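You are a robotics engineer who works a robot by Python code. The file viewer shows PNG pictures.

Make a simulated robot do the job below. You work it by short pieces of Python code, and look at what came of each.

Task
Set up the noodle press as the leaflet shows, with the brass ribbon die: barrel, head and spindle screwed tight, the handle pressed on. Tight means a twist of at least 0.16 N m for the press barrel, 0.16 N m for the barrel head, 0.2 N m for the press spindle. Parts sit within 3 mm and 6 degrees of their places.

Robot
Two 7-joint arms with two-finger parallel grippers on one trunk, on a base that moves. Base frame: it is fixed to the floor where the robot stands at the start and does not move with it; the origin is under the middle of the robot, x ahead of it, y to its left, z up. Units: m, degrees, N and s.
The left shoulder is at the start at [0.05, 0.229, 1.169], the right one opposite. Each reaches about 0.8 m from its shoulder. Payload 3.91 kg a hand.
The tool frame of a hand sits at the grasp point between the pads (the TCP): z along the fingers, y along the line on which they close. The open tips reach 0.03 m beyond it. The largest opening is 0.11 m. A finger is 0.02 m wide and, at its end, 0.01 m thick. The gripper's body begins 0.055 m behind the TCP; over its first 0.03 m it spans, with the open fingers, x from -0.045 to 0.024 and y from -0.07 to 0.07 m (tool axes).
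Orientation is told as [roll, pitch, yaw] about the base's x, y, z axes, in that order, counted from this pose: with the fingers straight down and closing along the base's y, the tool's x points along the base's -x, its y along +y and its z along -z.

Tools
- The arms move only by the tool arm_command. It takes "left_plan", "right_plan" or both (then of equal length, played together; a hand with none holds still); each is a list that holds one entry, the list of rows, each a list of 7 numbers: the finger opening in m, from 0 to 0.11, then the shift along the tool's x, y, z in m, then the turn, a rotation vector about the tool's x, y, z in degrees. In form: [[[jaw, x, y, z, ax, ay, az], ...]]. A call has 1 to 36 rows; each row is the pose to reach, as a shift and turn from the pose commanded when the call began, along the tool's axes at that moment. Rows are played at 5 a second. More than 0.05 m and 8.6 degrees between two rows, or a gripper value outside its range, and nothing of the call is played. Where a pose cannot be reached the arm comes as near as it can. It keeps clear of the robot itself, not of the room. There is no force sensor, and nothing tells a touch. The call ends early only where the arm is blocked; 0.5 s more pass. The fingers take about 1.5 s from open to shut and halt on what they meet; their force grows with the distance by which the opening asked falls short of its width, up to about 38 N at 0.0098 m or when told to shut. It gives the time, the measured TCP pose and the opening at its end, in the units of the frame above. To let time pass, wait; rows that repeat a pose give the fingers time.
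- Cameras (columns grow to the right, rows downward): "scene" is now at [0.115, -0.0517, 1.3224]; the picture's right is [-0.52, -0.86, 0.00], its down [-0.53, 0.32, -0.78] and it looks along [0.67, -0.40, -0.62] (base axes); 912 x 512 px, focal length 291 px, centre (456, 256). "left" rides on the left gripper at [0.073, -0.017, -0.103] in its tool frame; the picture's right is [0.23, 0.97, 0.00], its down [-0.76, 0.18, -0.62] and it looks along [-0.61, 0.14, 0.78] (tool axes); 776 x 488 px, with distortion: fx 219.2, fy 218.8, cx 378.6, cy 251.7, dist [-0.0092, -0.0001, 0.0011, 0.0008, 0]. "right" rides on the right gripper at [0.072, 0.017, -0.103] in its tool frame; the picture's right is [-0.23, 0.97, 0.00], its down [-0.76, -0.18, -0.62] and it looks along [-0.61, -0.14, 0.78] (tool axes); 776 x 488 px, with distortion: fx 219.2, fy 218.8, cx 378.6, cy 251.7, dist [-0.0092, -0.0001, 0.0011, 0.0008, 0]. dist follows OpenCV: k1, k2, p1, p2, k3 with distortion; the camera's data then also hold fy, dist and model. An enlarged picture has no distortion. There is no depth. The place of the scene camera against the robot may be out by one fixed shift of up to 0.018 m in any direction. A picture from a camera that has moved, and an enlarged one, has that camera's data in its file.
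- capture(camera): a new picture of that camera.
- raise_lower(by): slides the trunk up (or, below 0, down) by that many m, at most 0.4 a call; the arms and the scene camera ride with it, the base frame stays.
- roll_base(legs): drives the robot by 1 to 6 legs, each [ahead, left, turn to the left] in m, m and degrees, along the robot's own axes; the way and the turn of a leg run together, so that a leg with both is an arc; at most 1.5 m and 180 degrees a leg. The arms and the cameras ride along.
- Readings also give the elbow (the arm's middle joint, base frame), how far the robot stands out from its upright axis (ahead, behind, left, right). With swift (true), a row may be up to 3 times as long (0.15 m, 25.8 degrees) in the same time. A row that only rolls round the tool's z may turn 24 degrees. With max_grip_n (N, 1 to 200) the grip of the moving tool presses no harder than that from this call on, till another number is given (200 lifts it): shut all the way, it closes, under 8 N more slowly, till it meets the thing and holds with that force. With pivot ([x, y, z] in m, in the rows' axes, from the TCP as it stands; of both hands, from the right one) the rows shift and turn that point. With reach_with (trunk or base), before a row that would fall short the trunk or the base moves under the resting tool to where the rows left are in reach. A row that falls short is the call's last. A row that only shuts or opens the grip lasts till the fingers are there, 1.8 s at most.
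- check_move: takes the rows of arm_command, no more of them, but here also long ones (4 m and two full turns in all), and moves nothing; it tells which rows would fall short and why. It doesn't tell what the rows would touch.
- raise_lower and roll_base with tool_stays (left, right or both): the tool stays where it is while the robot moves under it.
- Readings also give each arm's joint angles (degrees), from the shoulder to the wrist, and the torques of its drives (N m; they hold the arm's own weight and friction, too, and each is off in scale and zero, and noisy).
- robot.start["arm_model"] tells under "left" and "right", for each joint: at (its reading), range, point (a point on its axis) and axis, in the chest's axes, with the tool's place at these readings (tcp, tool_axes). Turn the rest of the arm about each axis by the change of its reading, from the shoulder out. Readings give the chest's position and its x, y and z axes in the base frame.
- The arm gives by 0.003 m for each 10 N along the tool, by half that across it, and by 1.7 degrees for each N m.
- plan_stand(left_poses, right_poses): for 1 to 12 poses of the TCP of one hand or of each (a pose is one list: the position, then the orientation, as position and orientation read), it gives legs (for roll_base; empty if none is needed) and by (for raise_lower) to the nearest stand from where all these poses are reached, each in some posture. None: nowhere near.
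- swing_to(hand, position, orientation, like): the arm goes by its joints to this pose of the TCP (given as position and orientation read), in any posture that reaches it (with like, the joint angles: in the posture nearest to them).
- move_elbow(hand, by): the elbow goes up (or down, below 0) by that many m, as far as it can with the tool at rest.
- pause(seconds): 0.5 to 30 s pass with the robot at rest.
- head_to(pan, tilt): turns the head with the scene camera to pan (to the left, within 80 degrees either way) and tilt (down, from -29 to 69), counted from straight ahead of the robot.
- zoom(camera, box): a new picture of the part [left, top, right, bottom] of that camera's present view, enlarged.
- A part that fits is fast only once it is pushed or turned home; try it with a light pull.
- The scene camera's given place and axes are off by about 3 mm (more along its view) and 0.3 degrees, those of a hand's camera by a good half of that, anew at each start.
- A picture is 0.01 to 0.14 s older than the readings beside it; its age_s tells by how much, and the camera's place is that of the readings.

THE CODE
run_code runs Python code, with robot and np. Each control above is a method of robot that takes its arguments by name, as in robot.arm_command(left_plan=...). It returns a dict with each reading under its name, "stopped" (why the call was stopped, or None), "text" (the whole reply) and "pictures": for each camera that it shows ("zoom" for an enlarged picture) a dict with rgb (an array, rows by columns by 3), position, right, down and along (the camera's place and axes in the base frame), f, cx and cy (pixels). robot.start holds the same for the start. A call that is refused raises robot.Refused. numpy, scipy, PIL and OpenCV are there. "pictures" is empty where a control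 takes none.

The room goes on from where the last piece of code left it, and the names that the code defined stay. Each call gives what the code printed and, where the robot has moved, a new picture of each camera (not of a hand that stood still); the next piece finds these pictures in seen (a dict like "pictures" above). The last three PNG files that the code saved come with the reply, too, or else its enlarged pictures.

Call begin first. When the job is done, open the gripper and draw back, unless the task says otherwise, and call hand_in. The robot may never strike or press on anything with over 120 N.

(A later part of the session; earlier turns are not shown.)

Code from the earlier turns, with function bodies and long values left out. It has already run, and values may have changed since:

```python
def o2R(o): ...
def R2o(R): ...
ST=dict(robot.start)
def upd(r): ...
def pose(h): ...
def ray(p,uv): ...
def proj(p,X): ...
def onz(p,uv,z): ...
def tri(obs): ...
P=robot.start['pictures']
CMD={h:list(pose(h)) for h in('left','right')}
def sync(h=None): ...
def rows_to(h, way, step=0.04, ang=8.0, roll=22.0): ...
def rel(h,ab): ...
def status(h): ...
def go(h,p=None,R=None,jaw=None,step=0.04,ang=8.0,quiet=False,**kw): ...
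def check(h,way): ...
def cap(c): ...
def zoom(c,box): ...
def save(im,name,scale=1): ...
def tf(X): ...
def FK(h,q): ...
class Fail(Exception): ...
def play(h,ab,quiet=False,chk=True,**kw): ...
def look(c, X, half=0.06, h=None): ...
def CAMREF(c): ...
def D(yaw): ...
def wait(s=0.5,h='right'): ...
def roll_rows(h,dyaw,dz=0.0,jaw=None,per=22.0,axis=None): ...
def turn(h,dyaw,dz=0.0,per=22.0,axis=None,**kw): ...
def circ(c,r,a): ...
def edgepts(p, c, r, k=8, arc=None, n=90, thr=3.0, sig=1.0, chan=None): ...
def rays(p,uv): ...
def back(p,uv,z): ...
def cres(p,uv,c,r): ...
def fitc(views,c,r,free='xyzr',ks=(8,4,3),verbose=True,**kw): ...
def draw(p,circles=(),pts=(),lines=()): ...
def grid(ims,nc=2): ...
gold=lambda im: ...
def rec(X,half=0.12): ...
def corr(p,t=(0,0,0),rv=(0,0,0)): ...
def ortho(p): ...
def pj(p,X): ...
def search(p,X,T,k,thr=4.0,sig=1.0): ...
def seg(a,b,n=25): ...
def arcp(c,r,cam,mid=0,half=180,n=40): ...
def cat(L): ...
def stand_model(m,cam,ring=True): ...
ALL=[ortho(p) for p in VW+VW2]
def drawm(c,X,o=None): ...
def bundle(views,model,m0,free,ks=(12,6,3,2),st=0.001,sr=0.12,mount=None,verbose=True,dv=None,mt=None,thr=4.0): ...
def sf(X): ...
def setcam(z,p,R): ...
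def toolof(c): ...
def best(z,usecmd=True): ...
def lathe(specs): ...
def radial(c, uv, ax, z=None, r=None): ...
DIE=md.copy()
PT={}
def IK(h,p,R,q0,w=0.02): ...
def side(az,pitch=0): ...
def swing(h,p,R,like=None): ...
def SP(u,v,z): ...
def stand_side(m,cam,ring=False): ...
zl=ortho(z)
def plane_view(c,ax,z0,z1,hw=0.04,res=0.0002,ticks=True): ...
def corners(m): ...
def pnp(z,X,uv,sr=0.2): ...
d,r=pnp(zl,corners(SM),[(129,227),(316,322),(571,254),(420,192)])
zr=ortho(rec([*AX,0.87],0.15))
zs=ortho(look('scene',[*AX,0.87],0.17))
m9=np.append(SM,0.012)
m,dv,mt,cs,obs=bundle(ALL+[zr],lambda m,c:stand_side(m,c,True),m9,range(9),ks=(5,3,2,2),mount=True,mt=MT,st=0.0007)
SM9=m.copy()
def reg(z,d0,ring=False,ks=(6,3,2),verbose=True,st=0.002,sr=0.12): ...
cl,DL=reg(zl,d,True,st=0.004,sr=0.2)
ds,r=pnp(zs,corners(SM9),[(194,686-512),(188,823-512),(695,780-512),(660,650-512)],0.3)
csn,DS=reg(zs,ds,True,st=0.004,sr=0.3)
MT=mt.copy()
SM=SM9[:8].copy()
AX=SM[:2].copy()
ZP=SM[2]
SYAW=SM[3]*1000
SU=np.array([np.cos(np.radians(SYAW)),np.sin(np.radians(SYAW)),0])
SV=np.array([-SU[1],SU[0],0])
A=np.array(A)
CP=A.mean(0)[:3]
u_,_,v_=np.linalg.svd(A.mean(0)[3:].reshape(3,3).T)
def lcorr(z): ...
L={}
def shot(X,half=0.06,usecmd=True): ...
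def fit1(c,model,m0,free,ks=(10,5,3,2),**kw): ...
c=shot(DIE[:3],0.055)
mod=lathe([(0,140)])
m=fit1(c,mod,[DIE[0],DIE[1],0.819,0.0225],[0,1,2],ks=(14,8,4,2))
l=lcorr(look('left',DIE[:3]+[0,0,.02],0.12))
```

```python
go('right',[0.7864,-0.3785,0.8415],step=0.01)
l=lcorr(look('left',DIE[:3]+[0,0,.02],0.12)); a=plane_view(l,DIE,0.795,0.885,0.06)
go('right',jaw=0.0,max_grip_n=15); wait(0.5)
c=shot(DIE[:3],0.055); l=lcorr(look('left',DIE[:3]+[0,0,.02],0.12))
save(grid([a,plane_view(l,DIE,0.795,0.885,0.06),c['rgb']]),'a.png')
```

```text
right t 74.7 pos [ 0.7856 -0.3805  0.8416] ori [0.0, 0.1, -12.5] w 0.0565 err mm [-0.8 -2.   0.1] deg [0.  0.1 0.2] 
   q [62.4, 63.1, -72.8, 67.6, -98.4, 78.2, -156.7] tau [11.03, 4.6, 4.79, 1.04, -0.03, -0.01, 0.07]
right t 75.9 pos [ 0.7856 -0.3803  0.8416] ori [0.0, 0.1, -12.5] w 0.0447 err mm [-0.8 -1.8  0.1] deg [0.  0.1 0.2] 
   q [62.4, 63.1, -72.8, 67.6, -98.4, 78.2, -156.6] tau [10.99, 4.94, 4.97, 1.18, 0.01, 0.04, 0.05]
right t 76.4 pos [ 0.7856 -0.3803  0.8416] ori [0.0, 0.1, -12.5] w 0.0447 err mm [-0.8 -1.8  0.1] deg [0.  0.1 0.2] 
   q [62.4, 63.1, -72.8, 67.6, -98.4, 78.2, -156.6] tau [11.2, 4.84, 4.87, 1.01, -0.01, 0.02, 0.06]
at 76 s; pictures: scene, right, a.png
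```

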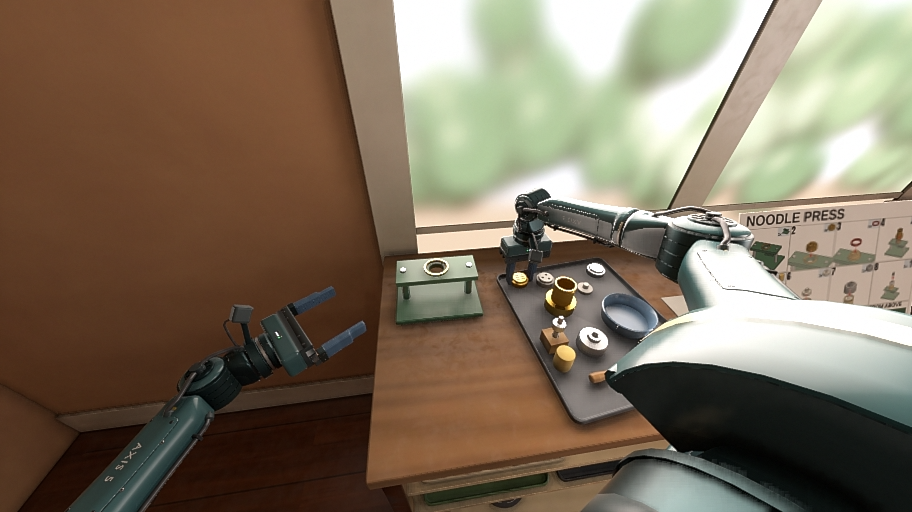

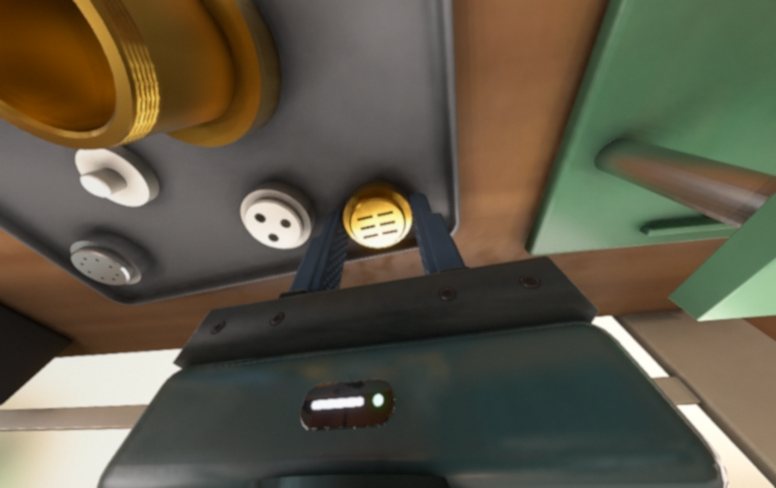

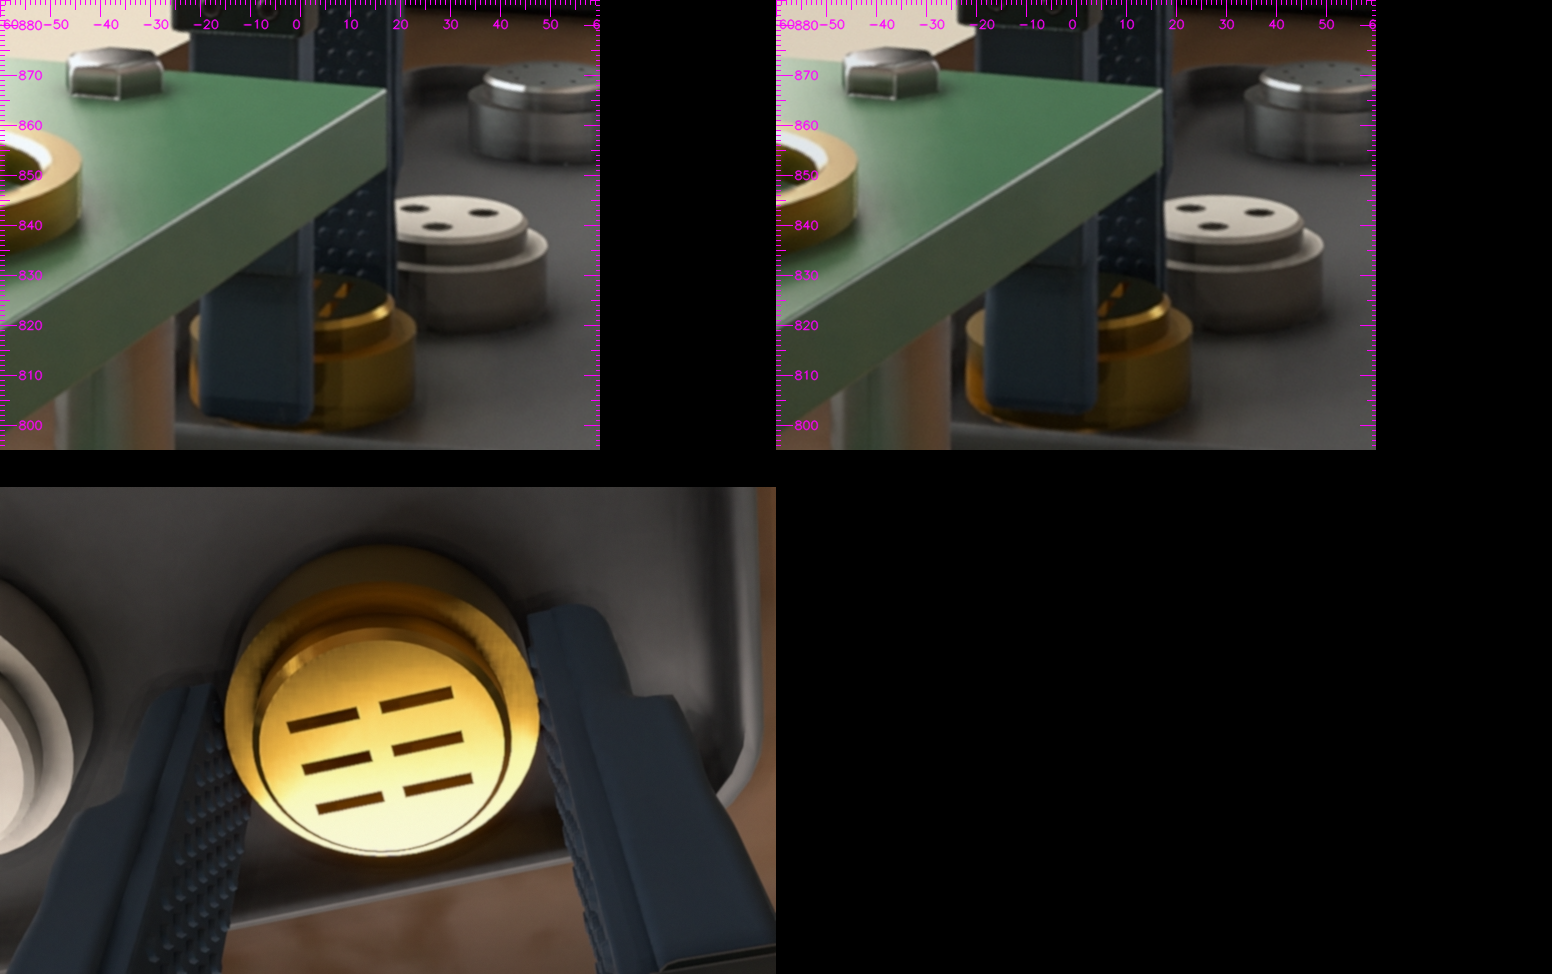

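```python
go('right',[0.7864,-0.3785,0.86],step=0.01,quiet=True)
go('right',[0.7864,-0.3785,0.98],quiet=True)
go('right',[*AX,0.98],D(SYAW),quiet=True)
go('right',[*AX,0.948],step=0.02)
Z6=np.zeros(6)
def rview(X=None,half=0.12,ring=False,ks=(6,3,2),usecmd=True):
    z=shot(SP(0,0,ZP) if X is None else X,half,usecmd)
    c,d=reg(z,Z6,ring,ks=ks,st=0.001,sr=0.1)
    return c,z,d
def rshot(X,half,z,c):
    # second, tighter zoom, with the camera pose of registered view c
    q=rec(X,half); 
    for k in('position','right','down','along'): q[k]=c[k]
    return q
def lview(zc=0.92,half=0.14,ring=False):
    return reg(look('left',[*AX,zc],half),DL,ring)[0]
def sview(zc=0.92,half=0.17,ring=False):
    return reg(look('scene',[*AX,zc],half),DS,ring)[0]
c,z,d=rview(); tp,tR=toolof(c); print('true tool',sf(tp),R2o(tR))
q=rshot(tp-[0,0,.02],0.05,z,c)
mod=lathe([(0,140)])
m=fit1(q,mod,[tp[0],tp[1],tp[2]-0.0225,0.0225],[0,1,2],ks=(14,8,4,2)); print('die',sf(m[:3]))
l=lview(); s=sview()
save(grid([drawm(q,mod(m,q['position'])[0]),drawm(c,stand_side(SM9,c['position'])[0]),plane_view(l,AX,0.88,0.97,0.06),plane_view(s,AX,0.87,0.96,0.06)]),'a.png')
```

```text
right t 80.8 pos [ 0.8306 -0.1694  0.9484] ori [-0.1, 0.0, -18.3] w 0.0447 err mm [-0.1 -0.   0.4] deg [-0.1  0.   0.2] 
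   q [76.3, 42.4, -71.9, 73.7, -102.1, 95.5, -125.4] tau [15.39, 1.85, 5.8, 2.07, -0.01, -0.03, 0.09]
reg shift [-0.36  0.36  0.43] [-0.04  0.03  0.13] inl 72 / 103
true tool [[ -0.7   0.1 948.7]] [ -0.1102   0.0896 -18.1817]
m [ 830.63 -169.09  926.61   22.5 ] n [35] mad px 0.21 
die [[ -0.2   0.2 926.6]]
reg shift [-0.3  -0.35 -0.01] [0.03 0.1  0.15] inl 80 / 117
reg shift [-0.25  0.75 -0.25] [-0.05 -0.02 -0.01] inl 92 / 103
at 81 s; pictures: scene, right, a.png
```

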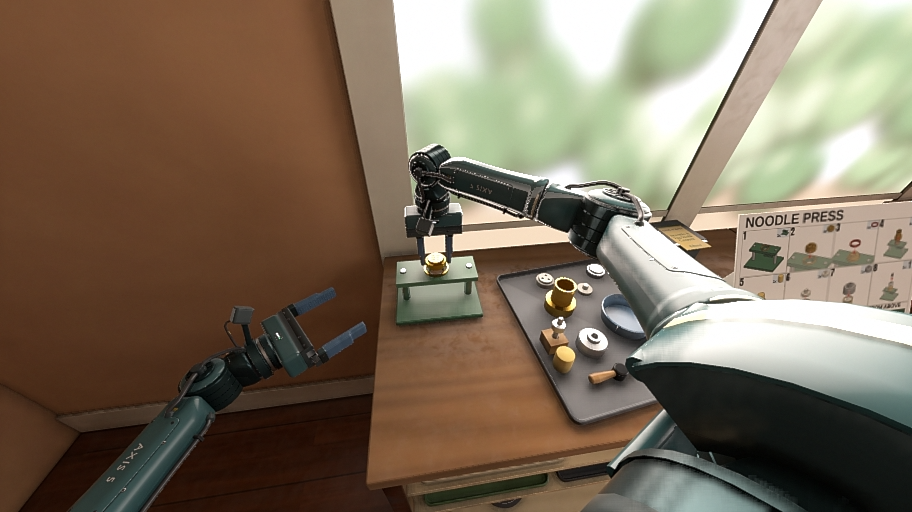

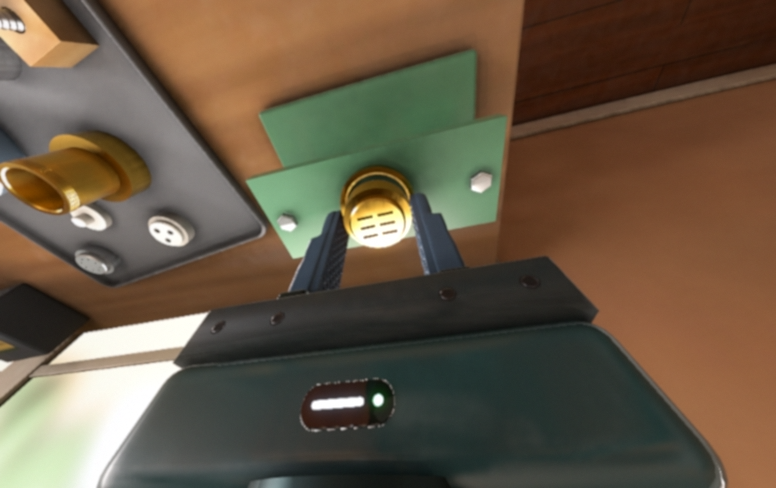

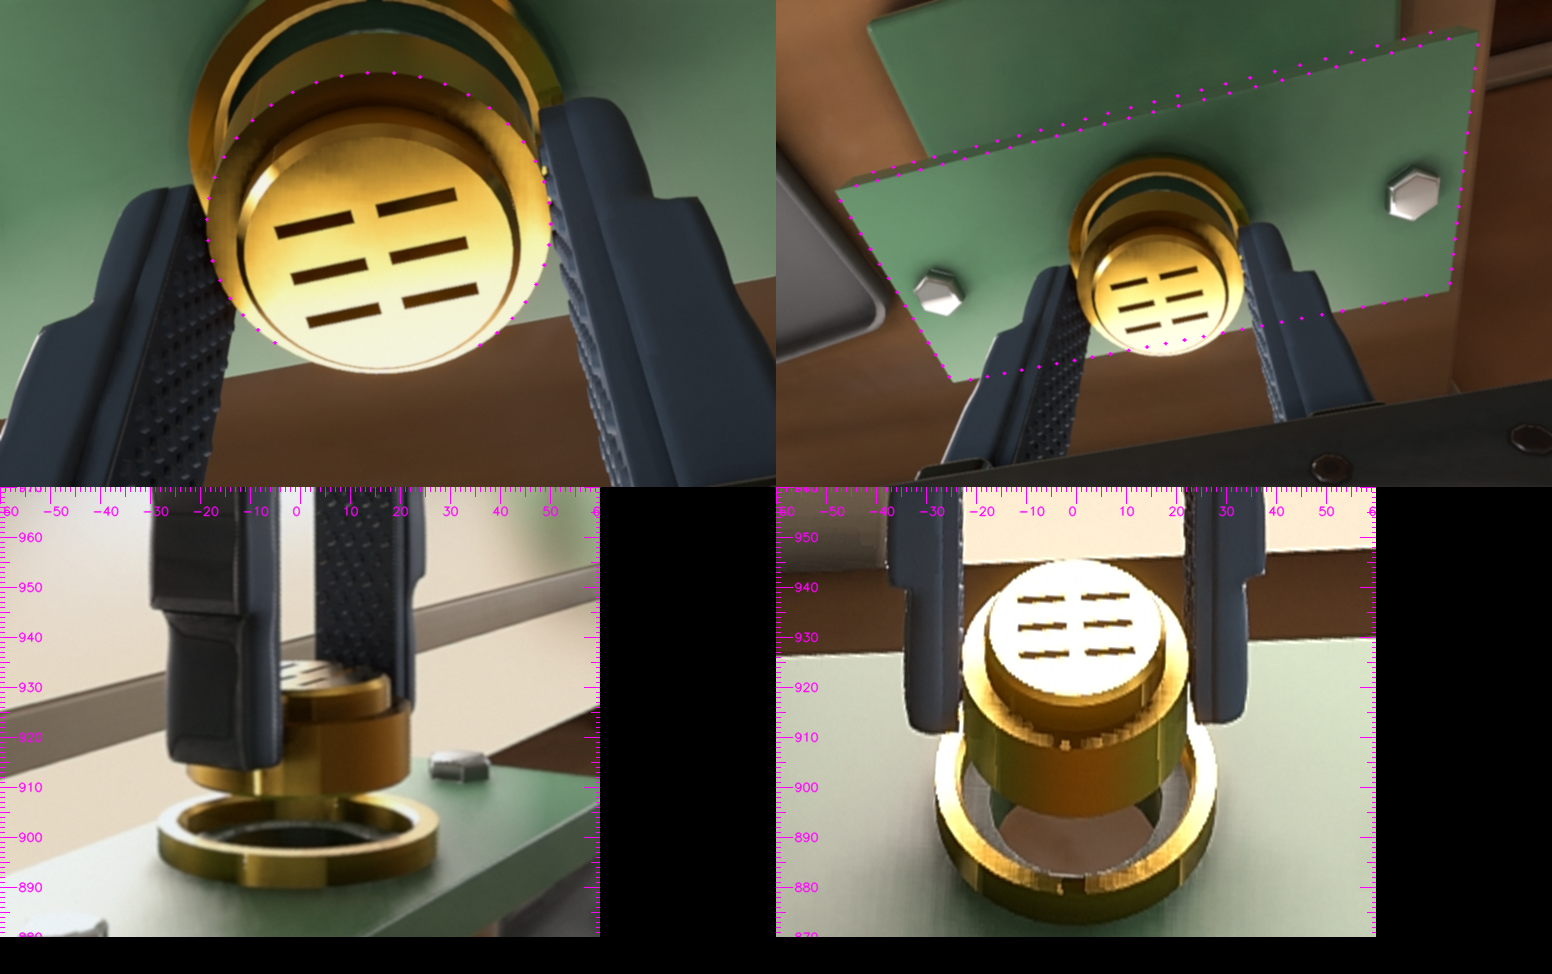

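```python
def dz(h,d,step=0.004,**kw): return go(h,CMD[h][0]+[0,0,d],step=step,**kw)
def nudge(du,dv,dzz=0,step=0.004,**kw): return go('right',CMD['right'][0]+(du*SU+dv*SV+np.array([0,0,dzz]))/1000,step=step,**kw)
dz('right',-0.008)
c,z,d=rview(); tp,tR=toolof(c); print('true tool',sf(tp))
off=np.array([0.5,0.1]); e=sf(tp)[0,:2]+off; print('die err',e)
if np.linalg.norm(e)<0.9:
    dz('right',-0.006,step=0.002)
    c,z,d=rview(); tp,tR=toolof(c); print('true tool',sf(tp))
l=lview(); s=sview()
save(grid([plane_view(l,AX,0.88,0.95,0.05),plane_view(s,AX,0.87,0.94,0.05)]),'a.png')
```

```text
right t 81.4 pos [ 0.83   -0.169   0.9411] ori [-0.1, 0.1, -18.3] w 0.0447 err mm [-0.7  0.4  1.1] deg [-0.1  0.1  0.2] 
   q [75.6, 42.3, -72.2, 73.4, -102.4, 94.6, -125.5] tau [15.61, 1.15, 5.77, 1.8, -0.02, -0.04, 0.06]
reg shift [-0.09  0.3  -0.01] [-0.05  0.04  0.08] inl 77 / 103
true tool [[ -0.5  -0.  940.6]]
die err [0.  0.1]
right t 82.3 pos [ 0.8306 -0.1699  0.9356] ori [-0.1, 0.1, -18.3] w 0.0447 err mm [-0.1 -0.5  1.6] deg [-0.1  0.1  0.2] 
   q [75.0, 42.2, -72.4, 73.1, -102.7, 93.9, -125.7] tau [15.38, 1.36, 5.67, 1.76, -0.03, -0.06, 0.03]
reg shift [-0.25  0.18 -0.3 ] [-0.04  0.01  0.14] inl 79 / 103
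true tool [[ -0.2  -0.2 934.4]]
reg shift [ 0.13 -0.35  0.24] [0.05 0.14 0.09] inl 82 / 117
reg shift [-0.2   0.75 -0.17] [-0.05 -0.01 -0.01] inl 94 / 103
at 82 s; pictures: scene, right, a.png
```

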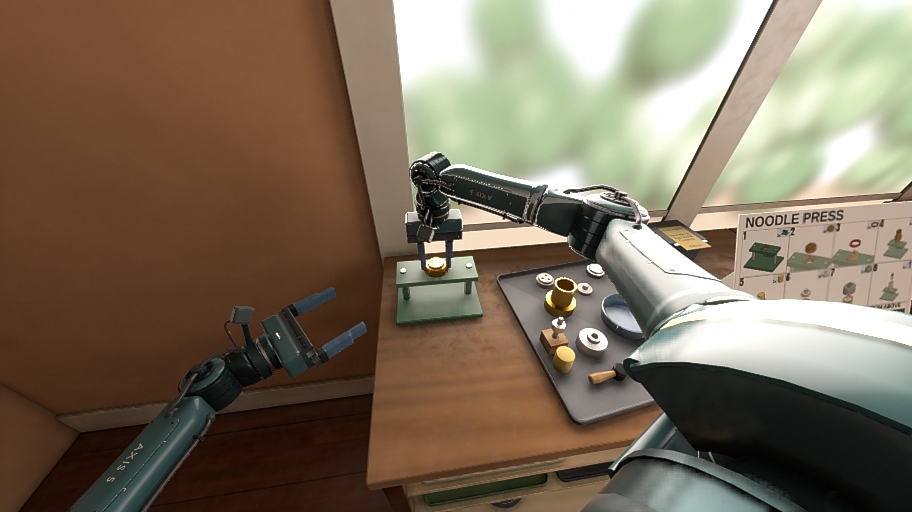

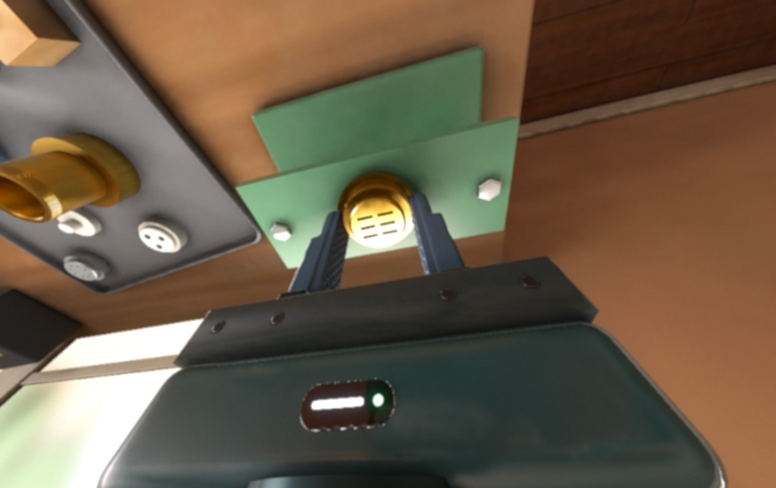

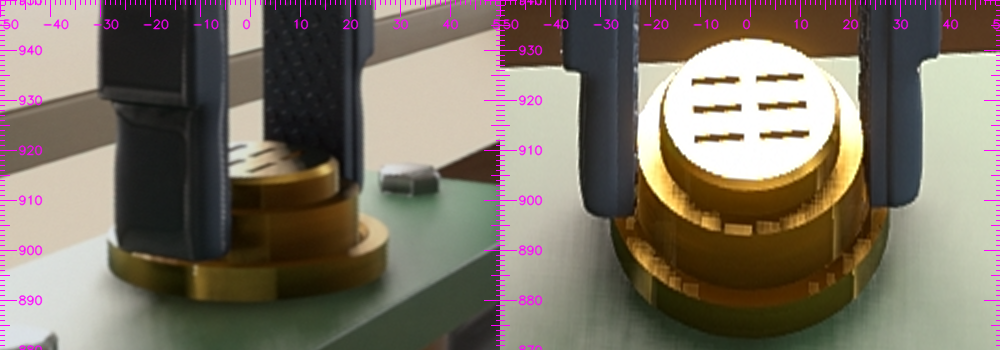

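```python
go('right',jaw=0.062); dz('right',0.045,step=0.015)
l=lview(); s=sview(); c,z,d=rview()
q=rshot(SP(0,0,0.91),0.05,z,c)
m=fit1(q,lathe([(0,170)]),[*AX,0.911,0.0225],[0,1,2],ks=(8,4,2)); print('die',sf(m[:3]))
save(grid([plane_view(l,AX,0.88,0.95,0.05),plane_view(s,AX,0.87,0.94,0.05),drawm(q,lathe([(0,170)])(m,q['position'])[0])]),'a.png')
go('right',[*AX,1.0],quiet=True)
G=PT['gasket']
go('right',[0.62,-0.40,1.0],D(-25),quiet=True)
go('right',[G[0]+0.01,G[1]+0.03,0.97],D(-40))
```

```text
right t 82.9 pos [ 0.8308 -0.1699  0.9357] ori [-0.2, 0.1, -18.7] w 0.0618 err mm [ 0.1 -0.5  1.7] deg [-0.2  0.2 -0.2] 
   q [75.0, 42.2, -72.4, 73.1, -102.7, 93.9, -125.2] tau [14.36, 1.06, 4.96, 1.64, 0.02, 0.06, 0.07]
right t 84.1 pos [ 0.8281 -0.1684  0.9805] ori [-0.2, 0.1, -18.7] w 0.0618 err mm [-2.6  1.   1.5] deg [-0.2  0.2 -0.2] 
   q [79.3, 42.4, -71.1, 73.9, -100.9, 99.0, -124.7] tau [14.08, 0.54, 5.07, 1.42, 0.05, 0.03, 0.04]
reg shift [-0.77  0.16  0.13] [0.03 0.06 0.16] inl 92 / 117
reg shift [-0.25  0.67 -0.21] [-0.04 -0.02 -0.02] inl 99 / 103
reg shift [0.66 0.01 0.31] [-0.01  0.01 -0.06] inl 78 / 103
m [ 830.97 -169.37  912.06   22.5 ] n [20] mad px 0.1 
die [[  0.2   0.1 912.1]]
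right t 88.2 pos [ 0.464  -0.5158  0.9712] ori [-0.1, 0.1, -40.1] w 0.0618 err mm [-2.7 -1.4  1.2] deg [-0.   0.1 -0.1] 
   q [71.6, 129.4, -84.3, 111.4, -82.3, 77.9, -150.9] tau [-2.16, 4.02, 5.48, -0.11, -0.08, 0.12, 0.1]
at 88 s; pictures: scene, right, a.png
```

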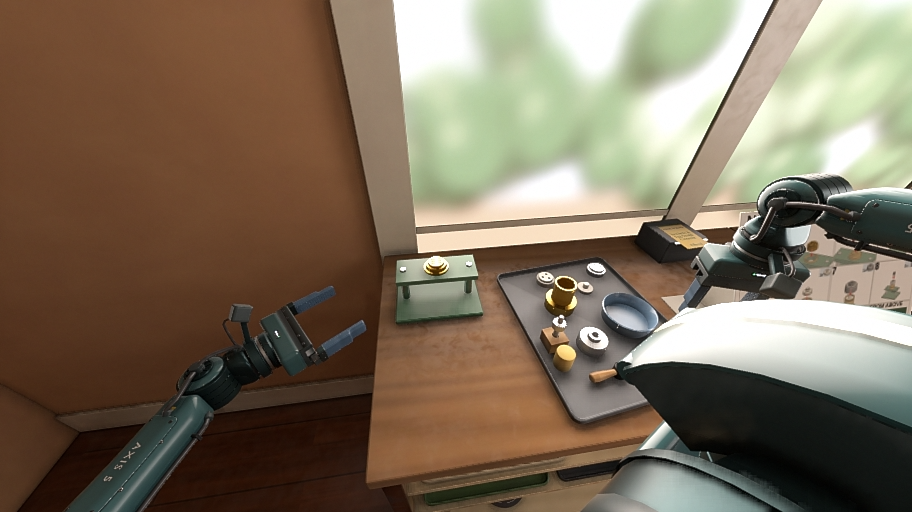

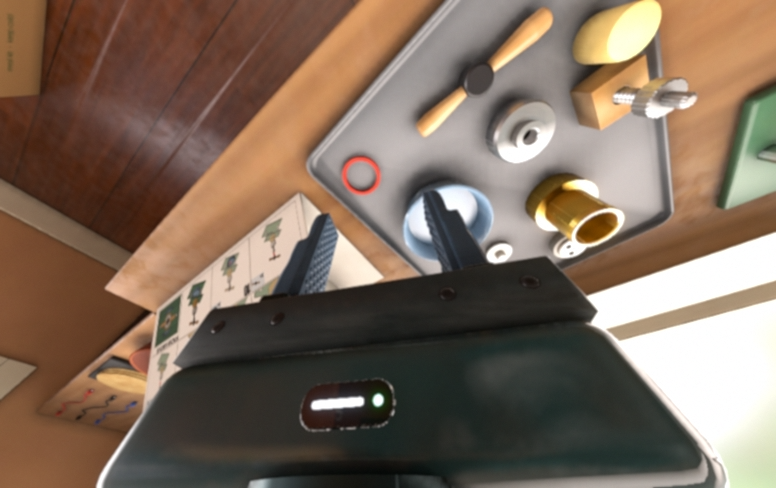

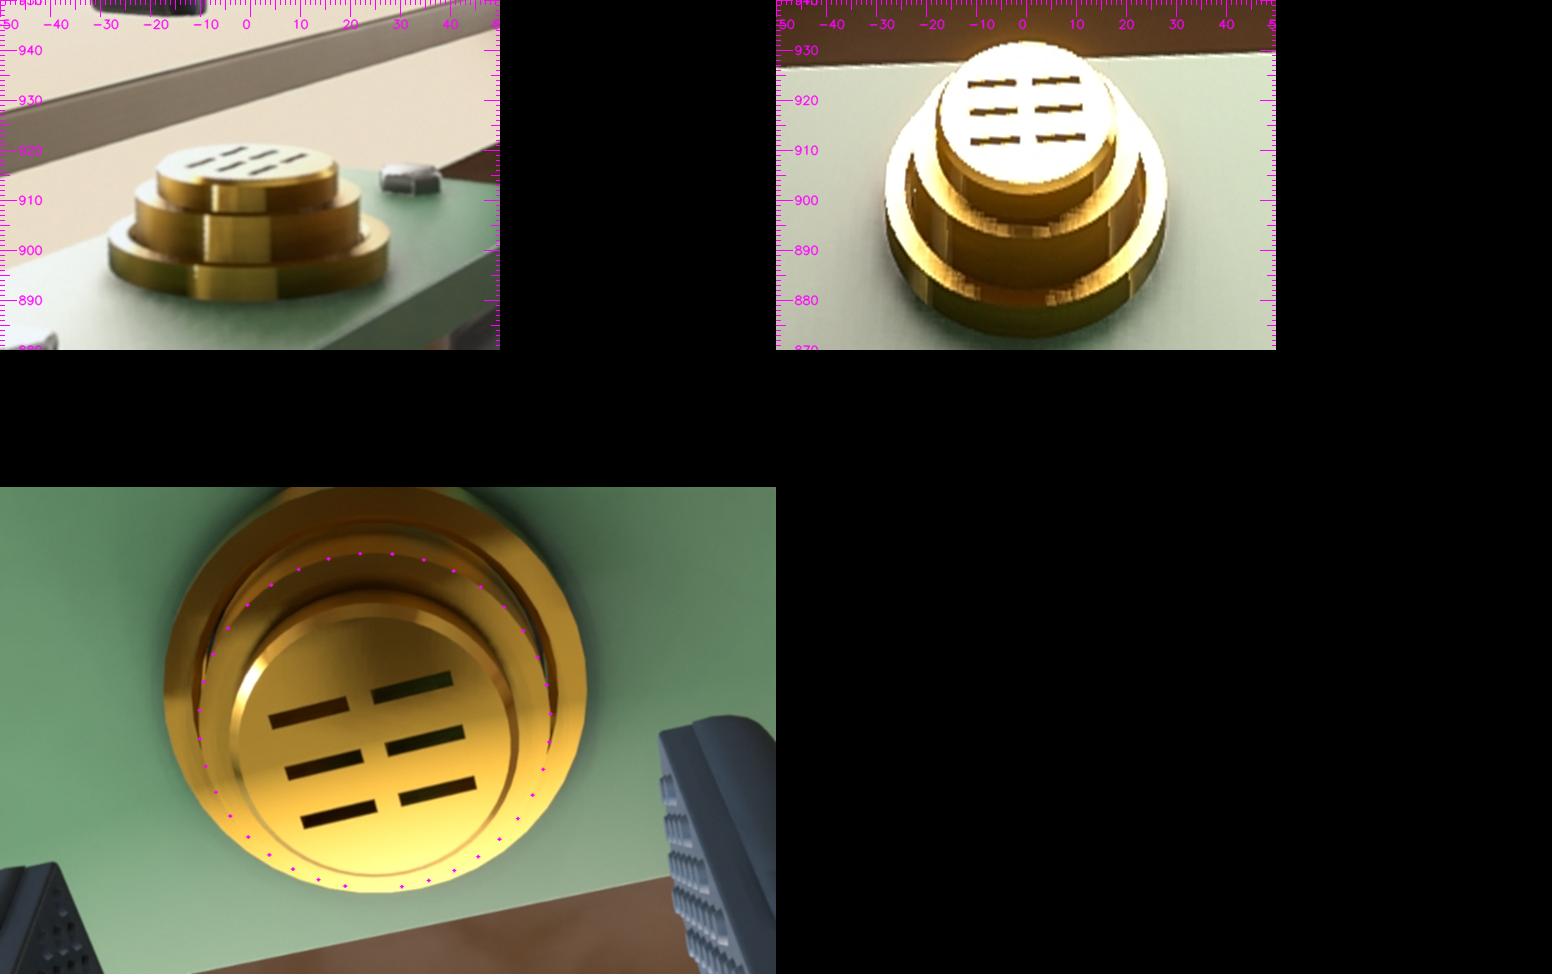

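```python
S=cap('scene')
print('leaflet TL',tri([(P['scene'],(574,165)),(S,(740,212))]),'elbow',ST['right_elbow'])
GV=[shot(G,0.07)]
turn('right',-68,quiet=True)
go('right',[G[0],G[1]+0.01,0.95],quiet=True); GV.append(shot(G,0.07))
go('right',[G[0],G[1],0.89],step=0.02); GV.append(shot(G,0.07))
l=lcorr(look('left',G+[0,0,.03],0.14))
save(grid([g['rgb'] for g in GV]+[plane_view(l,G,0.795,0.885,0.06)]),'a.png'); print(ST['right_elbow'])
```

```text
leaflet TL (array([ 0.556 , -0.6511,  1.0561]), [0.0012101278917099783, 0.0012101278917097313]) elbow [0.1833, -0.4396, 1.2201]
right t 91.2 pos [ 0.4549 -0.5452  0.8903] ori [-0.1, -0.2, -107.8] w 0.0618 err mm [-1.8 -0.8  0.3] deg [-0.2  0.2  0.2] 
   q [70.5, 124.2, -99.2, 103.2, -84.6, 63.0, -88.0] tau [-1.62, 4.53, 5.13, -0.11, -0.04, 0.01, 0.1]
[0.2055, -0.4541, 1.215]
at 91 s; pictures: scene, right, left, a.png
```

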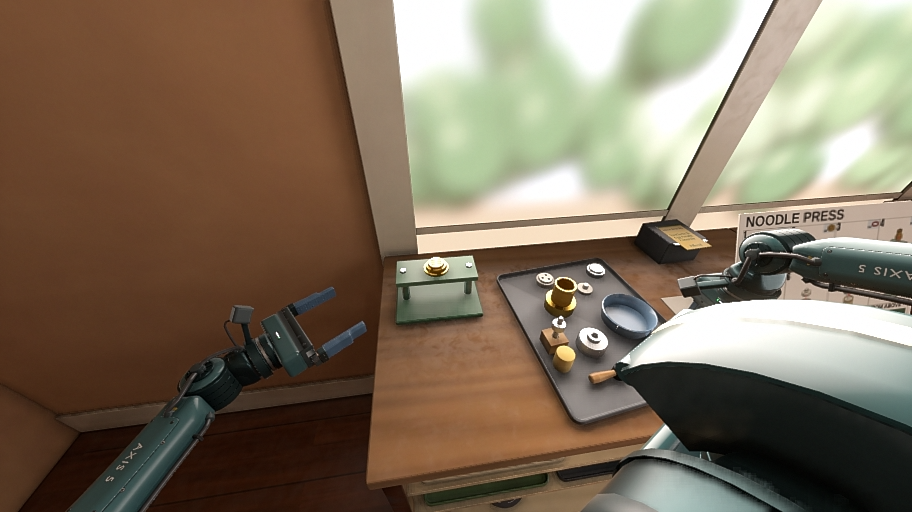

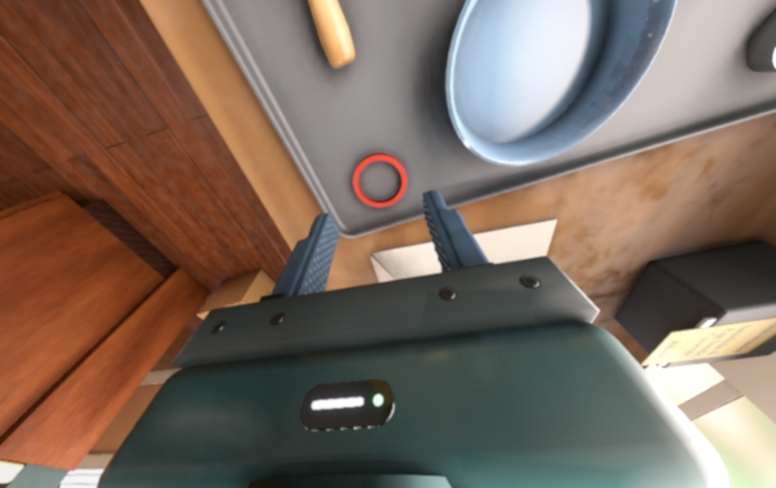

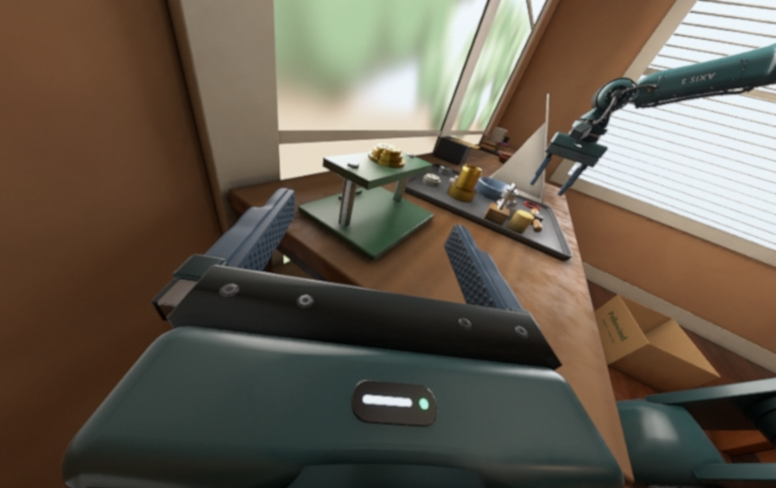

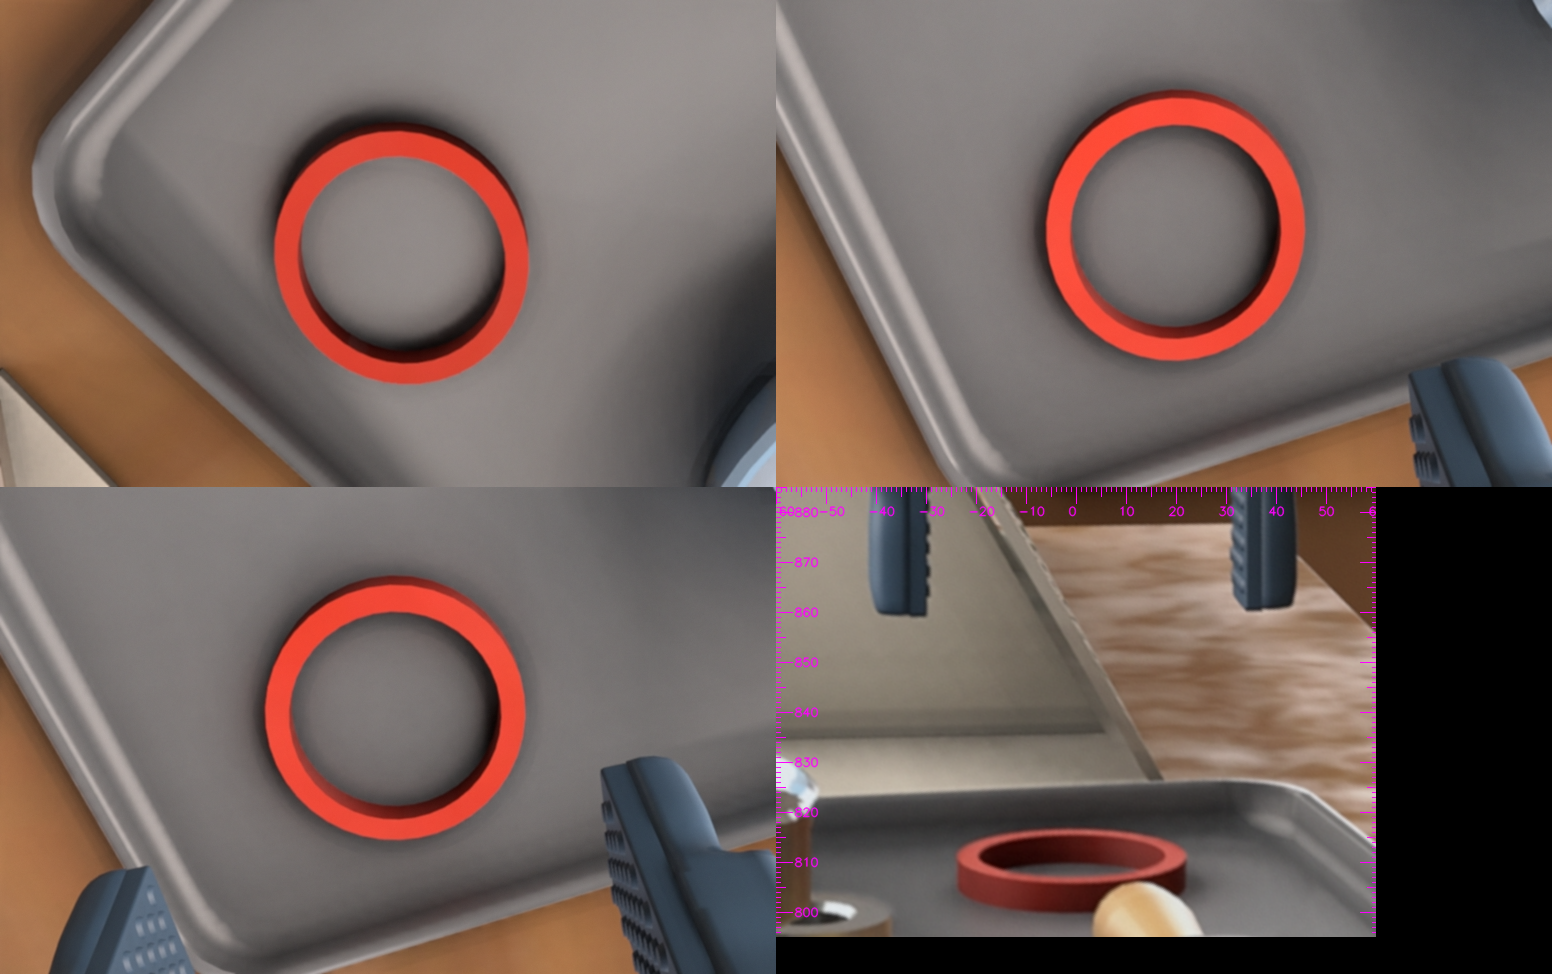

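```python
X,e=tri([(GV[0],(402,258)),(GV[1],(1175-776,231)),(GV[2],(395,714-488))]);print(X,e)
def gmod(m,cam): return cat([arcp(m[:3],m[3],cam,180,100,36),arcp(m[:3],m[4],cam,0,80,30),arcp([m[0],m[1],m[2]-m[5]],m[3],cam,0,50,20),arcp([m[0],m[1],m[2]-m[5]],m[4],cam,180,50,20)])
g0=[*X,0.023,0.0185,0.006]
mg,dv,_,gcs,_=bundle(GV,gmod,g0,range(6),ks=(8,5,3,2),st=0.0005,sr=0.08)
print(dv[:,:3]*1000)
m=fit1(GV[2],gmod,mg,[0,1,2],ks=(4,3,2))
save(grid([drawm(c,gmod(mg,c['position'])[0]) for c in gcs]),'a.png')
print('tray front rim',sf(back(GV[2],[(10,660-488),(180,930-488)],0.813)),sf(m[:3]))
```

```text
[ 0.4603 -0.5422  0.8107] [0.00016443514854007135, 0.0003135075047848906, 0.00047392103056555766]
m [ 460.07 -542.34  813.29   22.67   18.5     5.68] n [105, 105, 105] mad px 0.11 
[[-0.2187 -0.0082 -0.0417]
 [-0.0262  0.0448 -0.215 ]
 [ 0.2449 -0.0365  0.2564]]
m [ 459.89 -542.23  812.97   22.67   18.5     5.68] n [105] mad px 0.11 
tray front rim [[-294.7 -446.3  813. ]
 [-284.8 -503.1  813. ]] [[-233.7 -471.1  813. ]]
at 91 s; pictures: a.png
```

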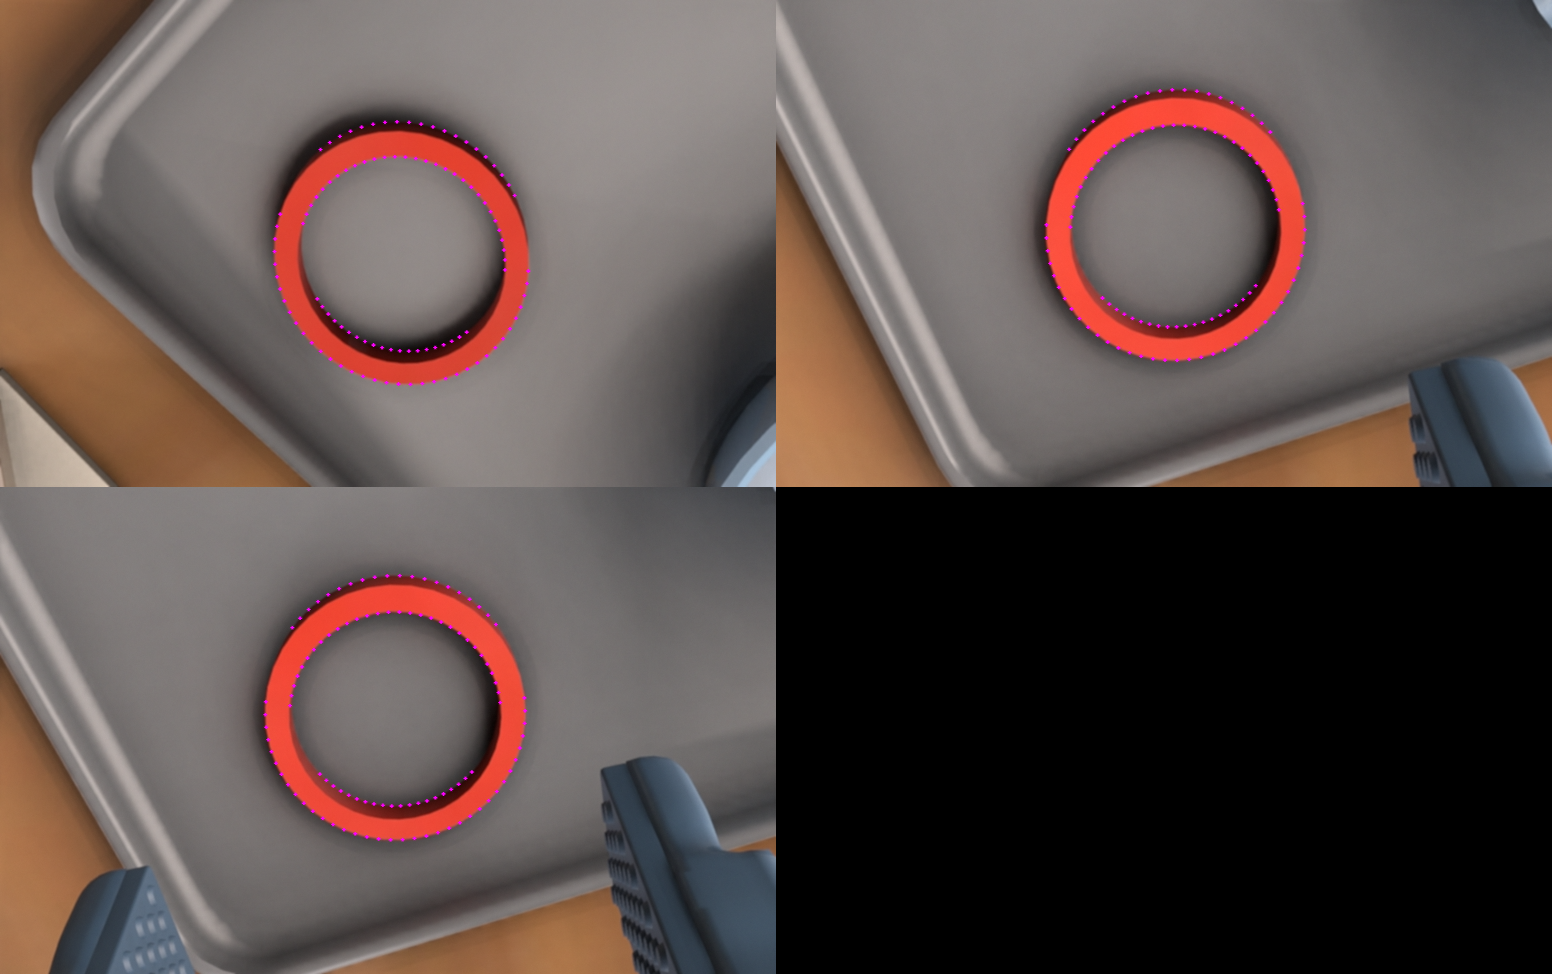

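```python
G=mg[:3].copy()
go('right',[G[0]+0.001,G[1],0.848],jaw=0.058,step=0.015)
c=shot(G,0.055); m=fit1(c,gmod,mg,[0,1,2],ks=(10,6,3,2)); tp,tR=toolof(c); print('gasket in tool',tR.T@(m[:3]-tp)*1000)
l=lcorr(look('left',G+[0,0,.01],0.14))
save(grid([drawm(c,gmod(m,c['position'])[0]),plane_view(l,G,0.79,0.85,0.05,res=0.00013)]),'a.png')
```

```text
right t 92.2 pos [ 0.4602 -0.5415  0.8472] ori [-0.2, -0.1, -107.8] w 0.0576 err mm [-0.9  0.8 -0.8] deg [-0.   0.2  0.2] 
   q [72.4, 119.9, -107.3, 100.6, -86.7, 56.6, -86.5] tau [-1.45, 4.0, 4.43, 0.45, -0.04, -0.07, 0.1]
m [ 460.71 -541.96  812.5    22.67   18.5     5.68] n [106] mad px 0.15 
gasket in tool [ 0.3384  0.0359 35.2854]
at 92 s; pictures: scene, right, left, a.png
```

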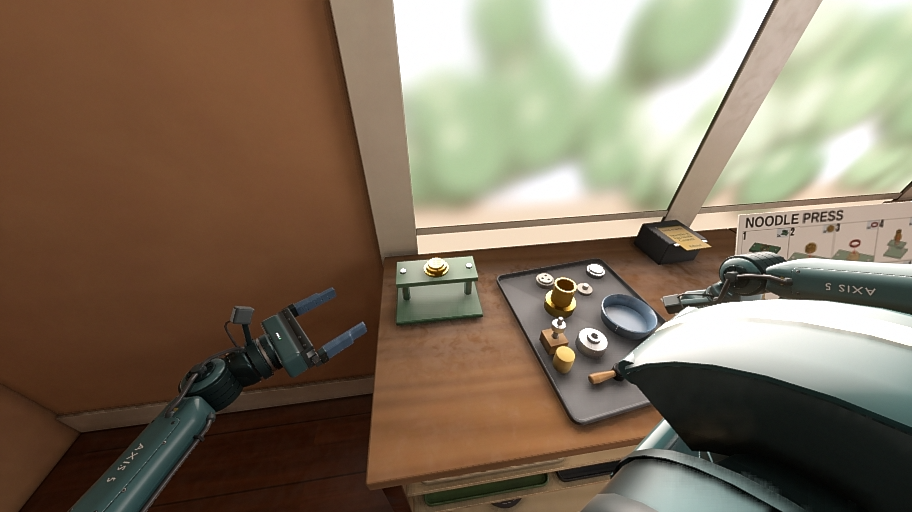

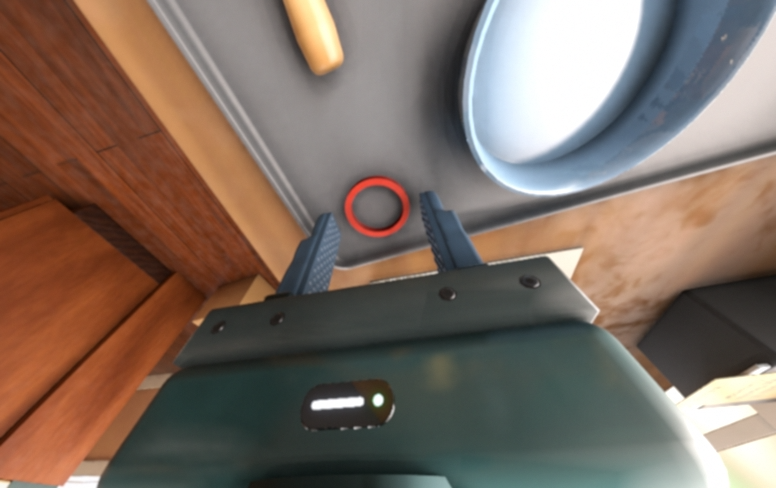

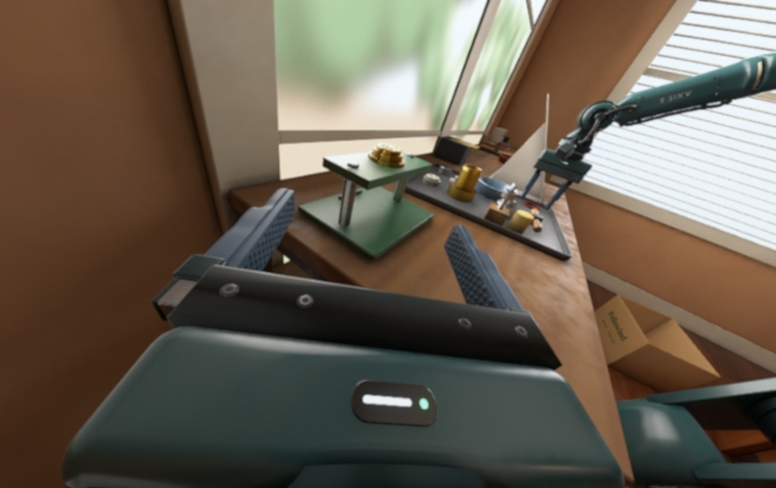

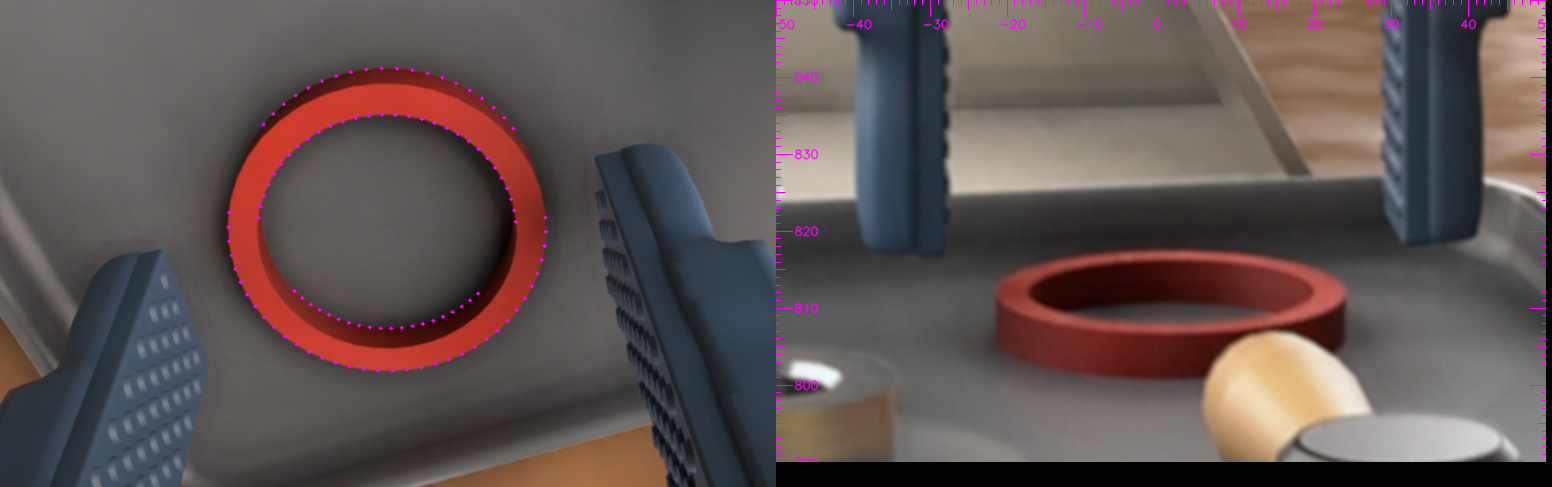

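```python
dz('right',-0.011)
l=lcorr(look('left',G+[0,0,.01],0.14)); a=plane_view(l,G,0.79,0.85,0.05,res=0.00013)
go('right',jaw=0.0,max_grip_n=7); wait(0.5)
c=shot(G,0.055); m=fit1(c,gmod,mg,[0,1,2],ks=(10,6,3,2)); tp,tR=toolof(c); print('gasket in tool',tR.T@(m[:3]-tp)*1000)
l=lcorr(look('left',G+[0,0,.01],0.14))
save(grid([a,plane_view(l,G,0.79,0.85,0.05,res=0.00013),drawm(c,gmod(m,c['position'])[0])]),'a.png')
```

```text
right t 93.1 pos [ 0.4598 -0.5425  0.8379] ori [-0.2, -0.1, -107.9] w 0.0576 err mm [-1.3 -0.2  0.9] deg [-0.   0.2  0.1] 
   q [72.3, 118.7, -109.1, 99.7, -86.8, 54.6, -86.3] tau [-1.22, 3.7, 4.28, -0.36, 0.04, -0.09, 0.02]
right t 94.4 pos [ 0.4597 -0.5425  0.8378] ori [-0.2, -0.1, -107.9] w 0.0448 err mm [-1.4 -0.2  0.8] deg [-0.   0.2  0.1] 
   q [72.3, 118.7, -109.1, 99.7, -86.8, 54.6, -86.3] tau [-0.8, 3.89, 4.6, -0.18, -0.01, 0.01, 0.06]
right t 94.9 pos [ 0.4597 -0.5425  0.8378] ori [-0.2, -0.1, -107.9] w 0.0448 err mm [-1.4 -0.2  0.8] deg [-0.   0.2  0.1] 
   q [72.3, 118.7, -109.1, 99.7, -86.8, 54.6, -86.3] tau [-1.03, 4.0, 4.36, -0.15, 0.01, -0.03, 0.04]
m [ 460.74 -542.24  812.88   22.67   18.5     5.68] n [101] mad px 0.31 
gasket in tool [ 0.381   0.2869 24.4736]
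at 95 s; pictures: scene, right, left, a.png
```

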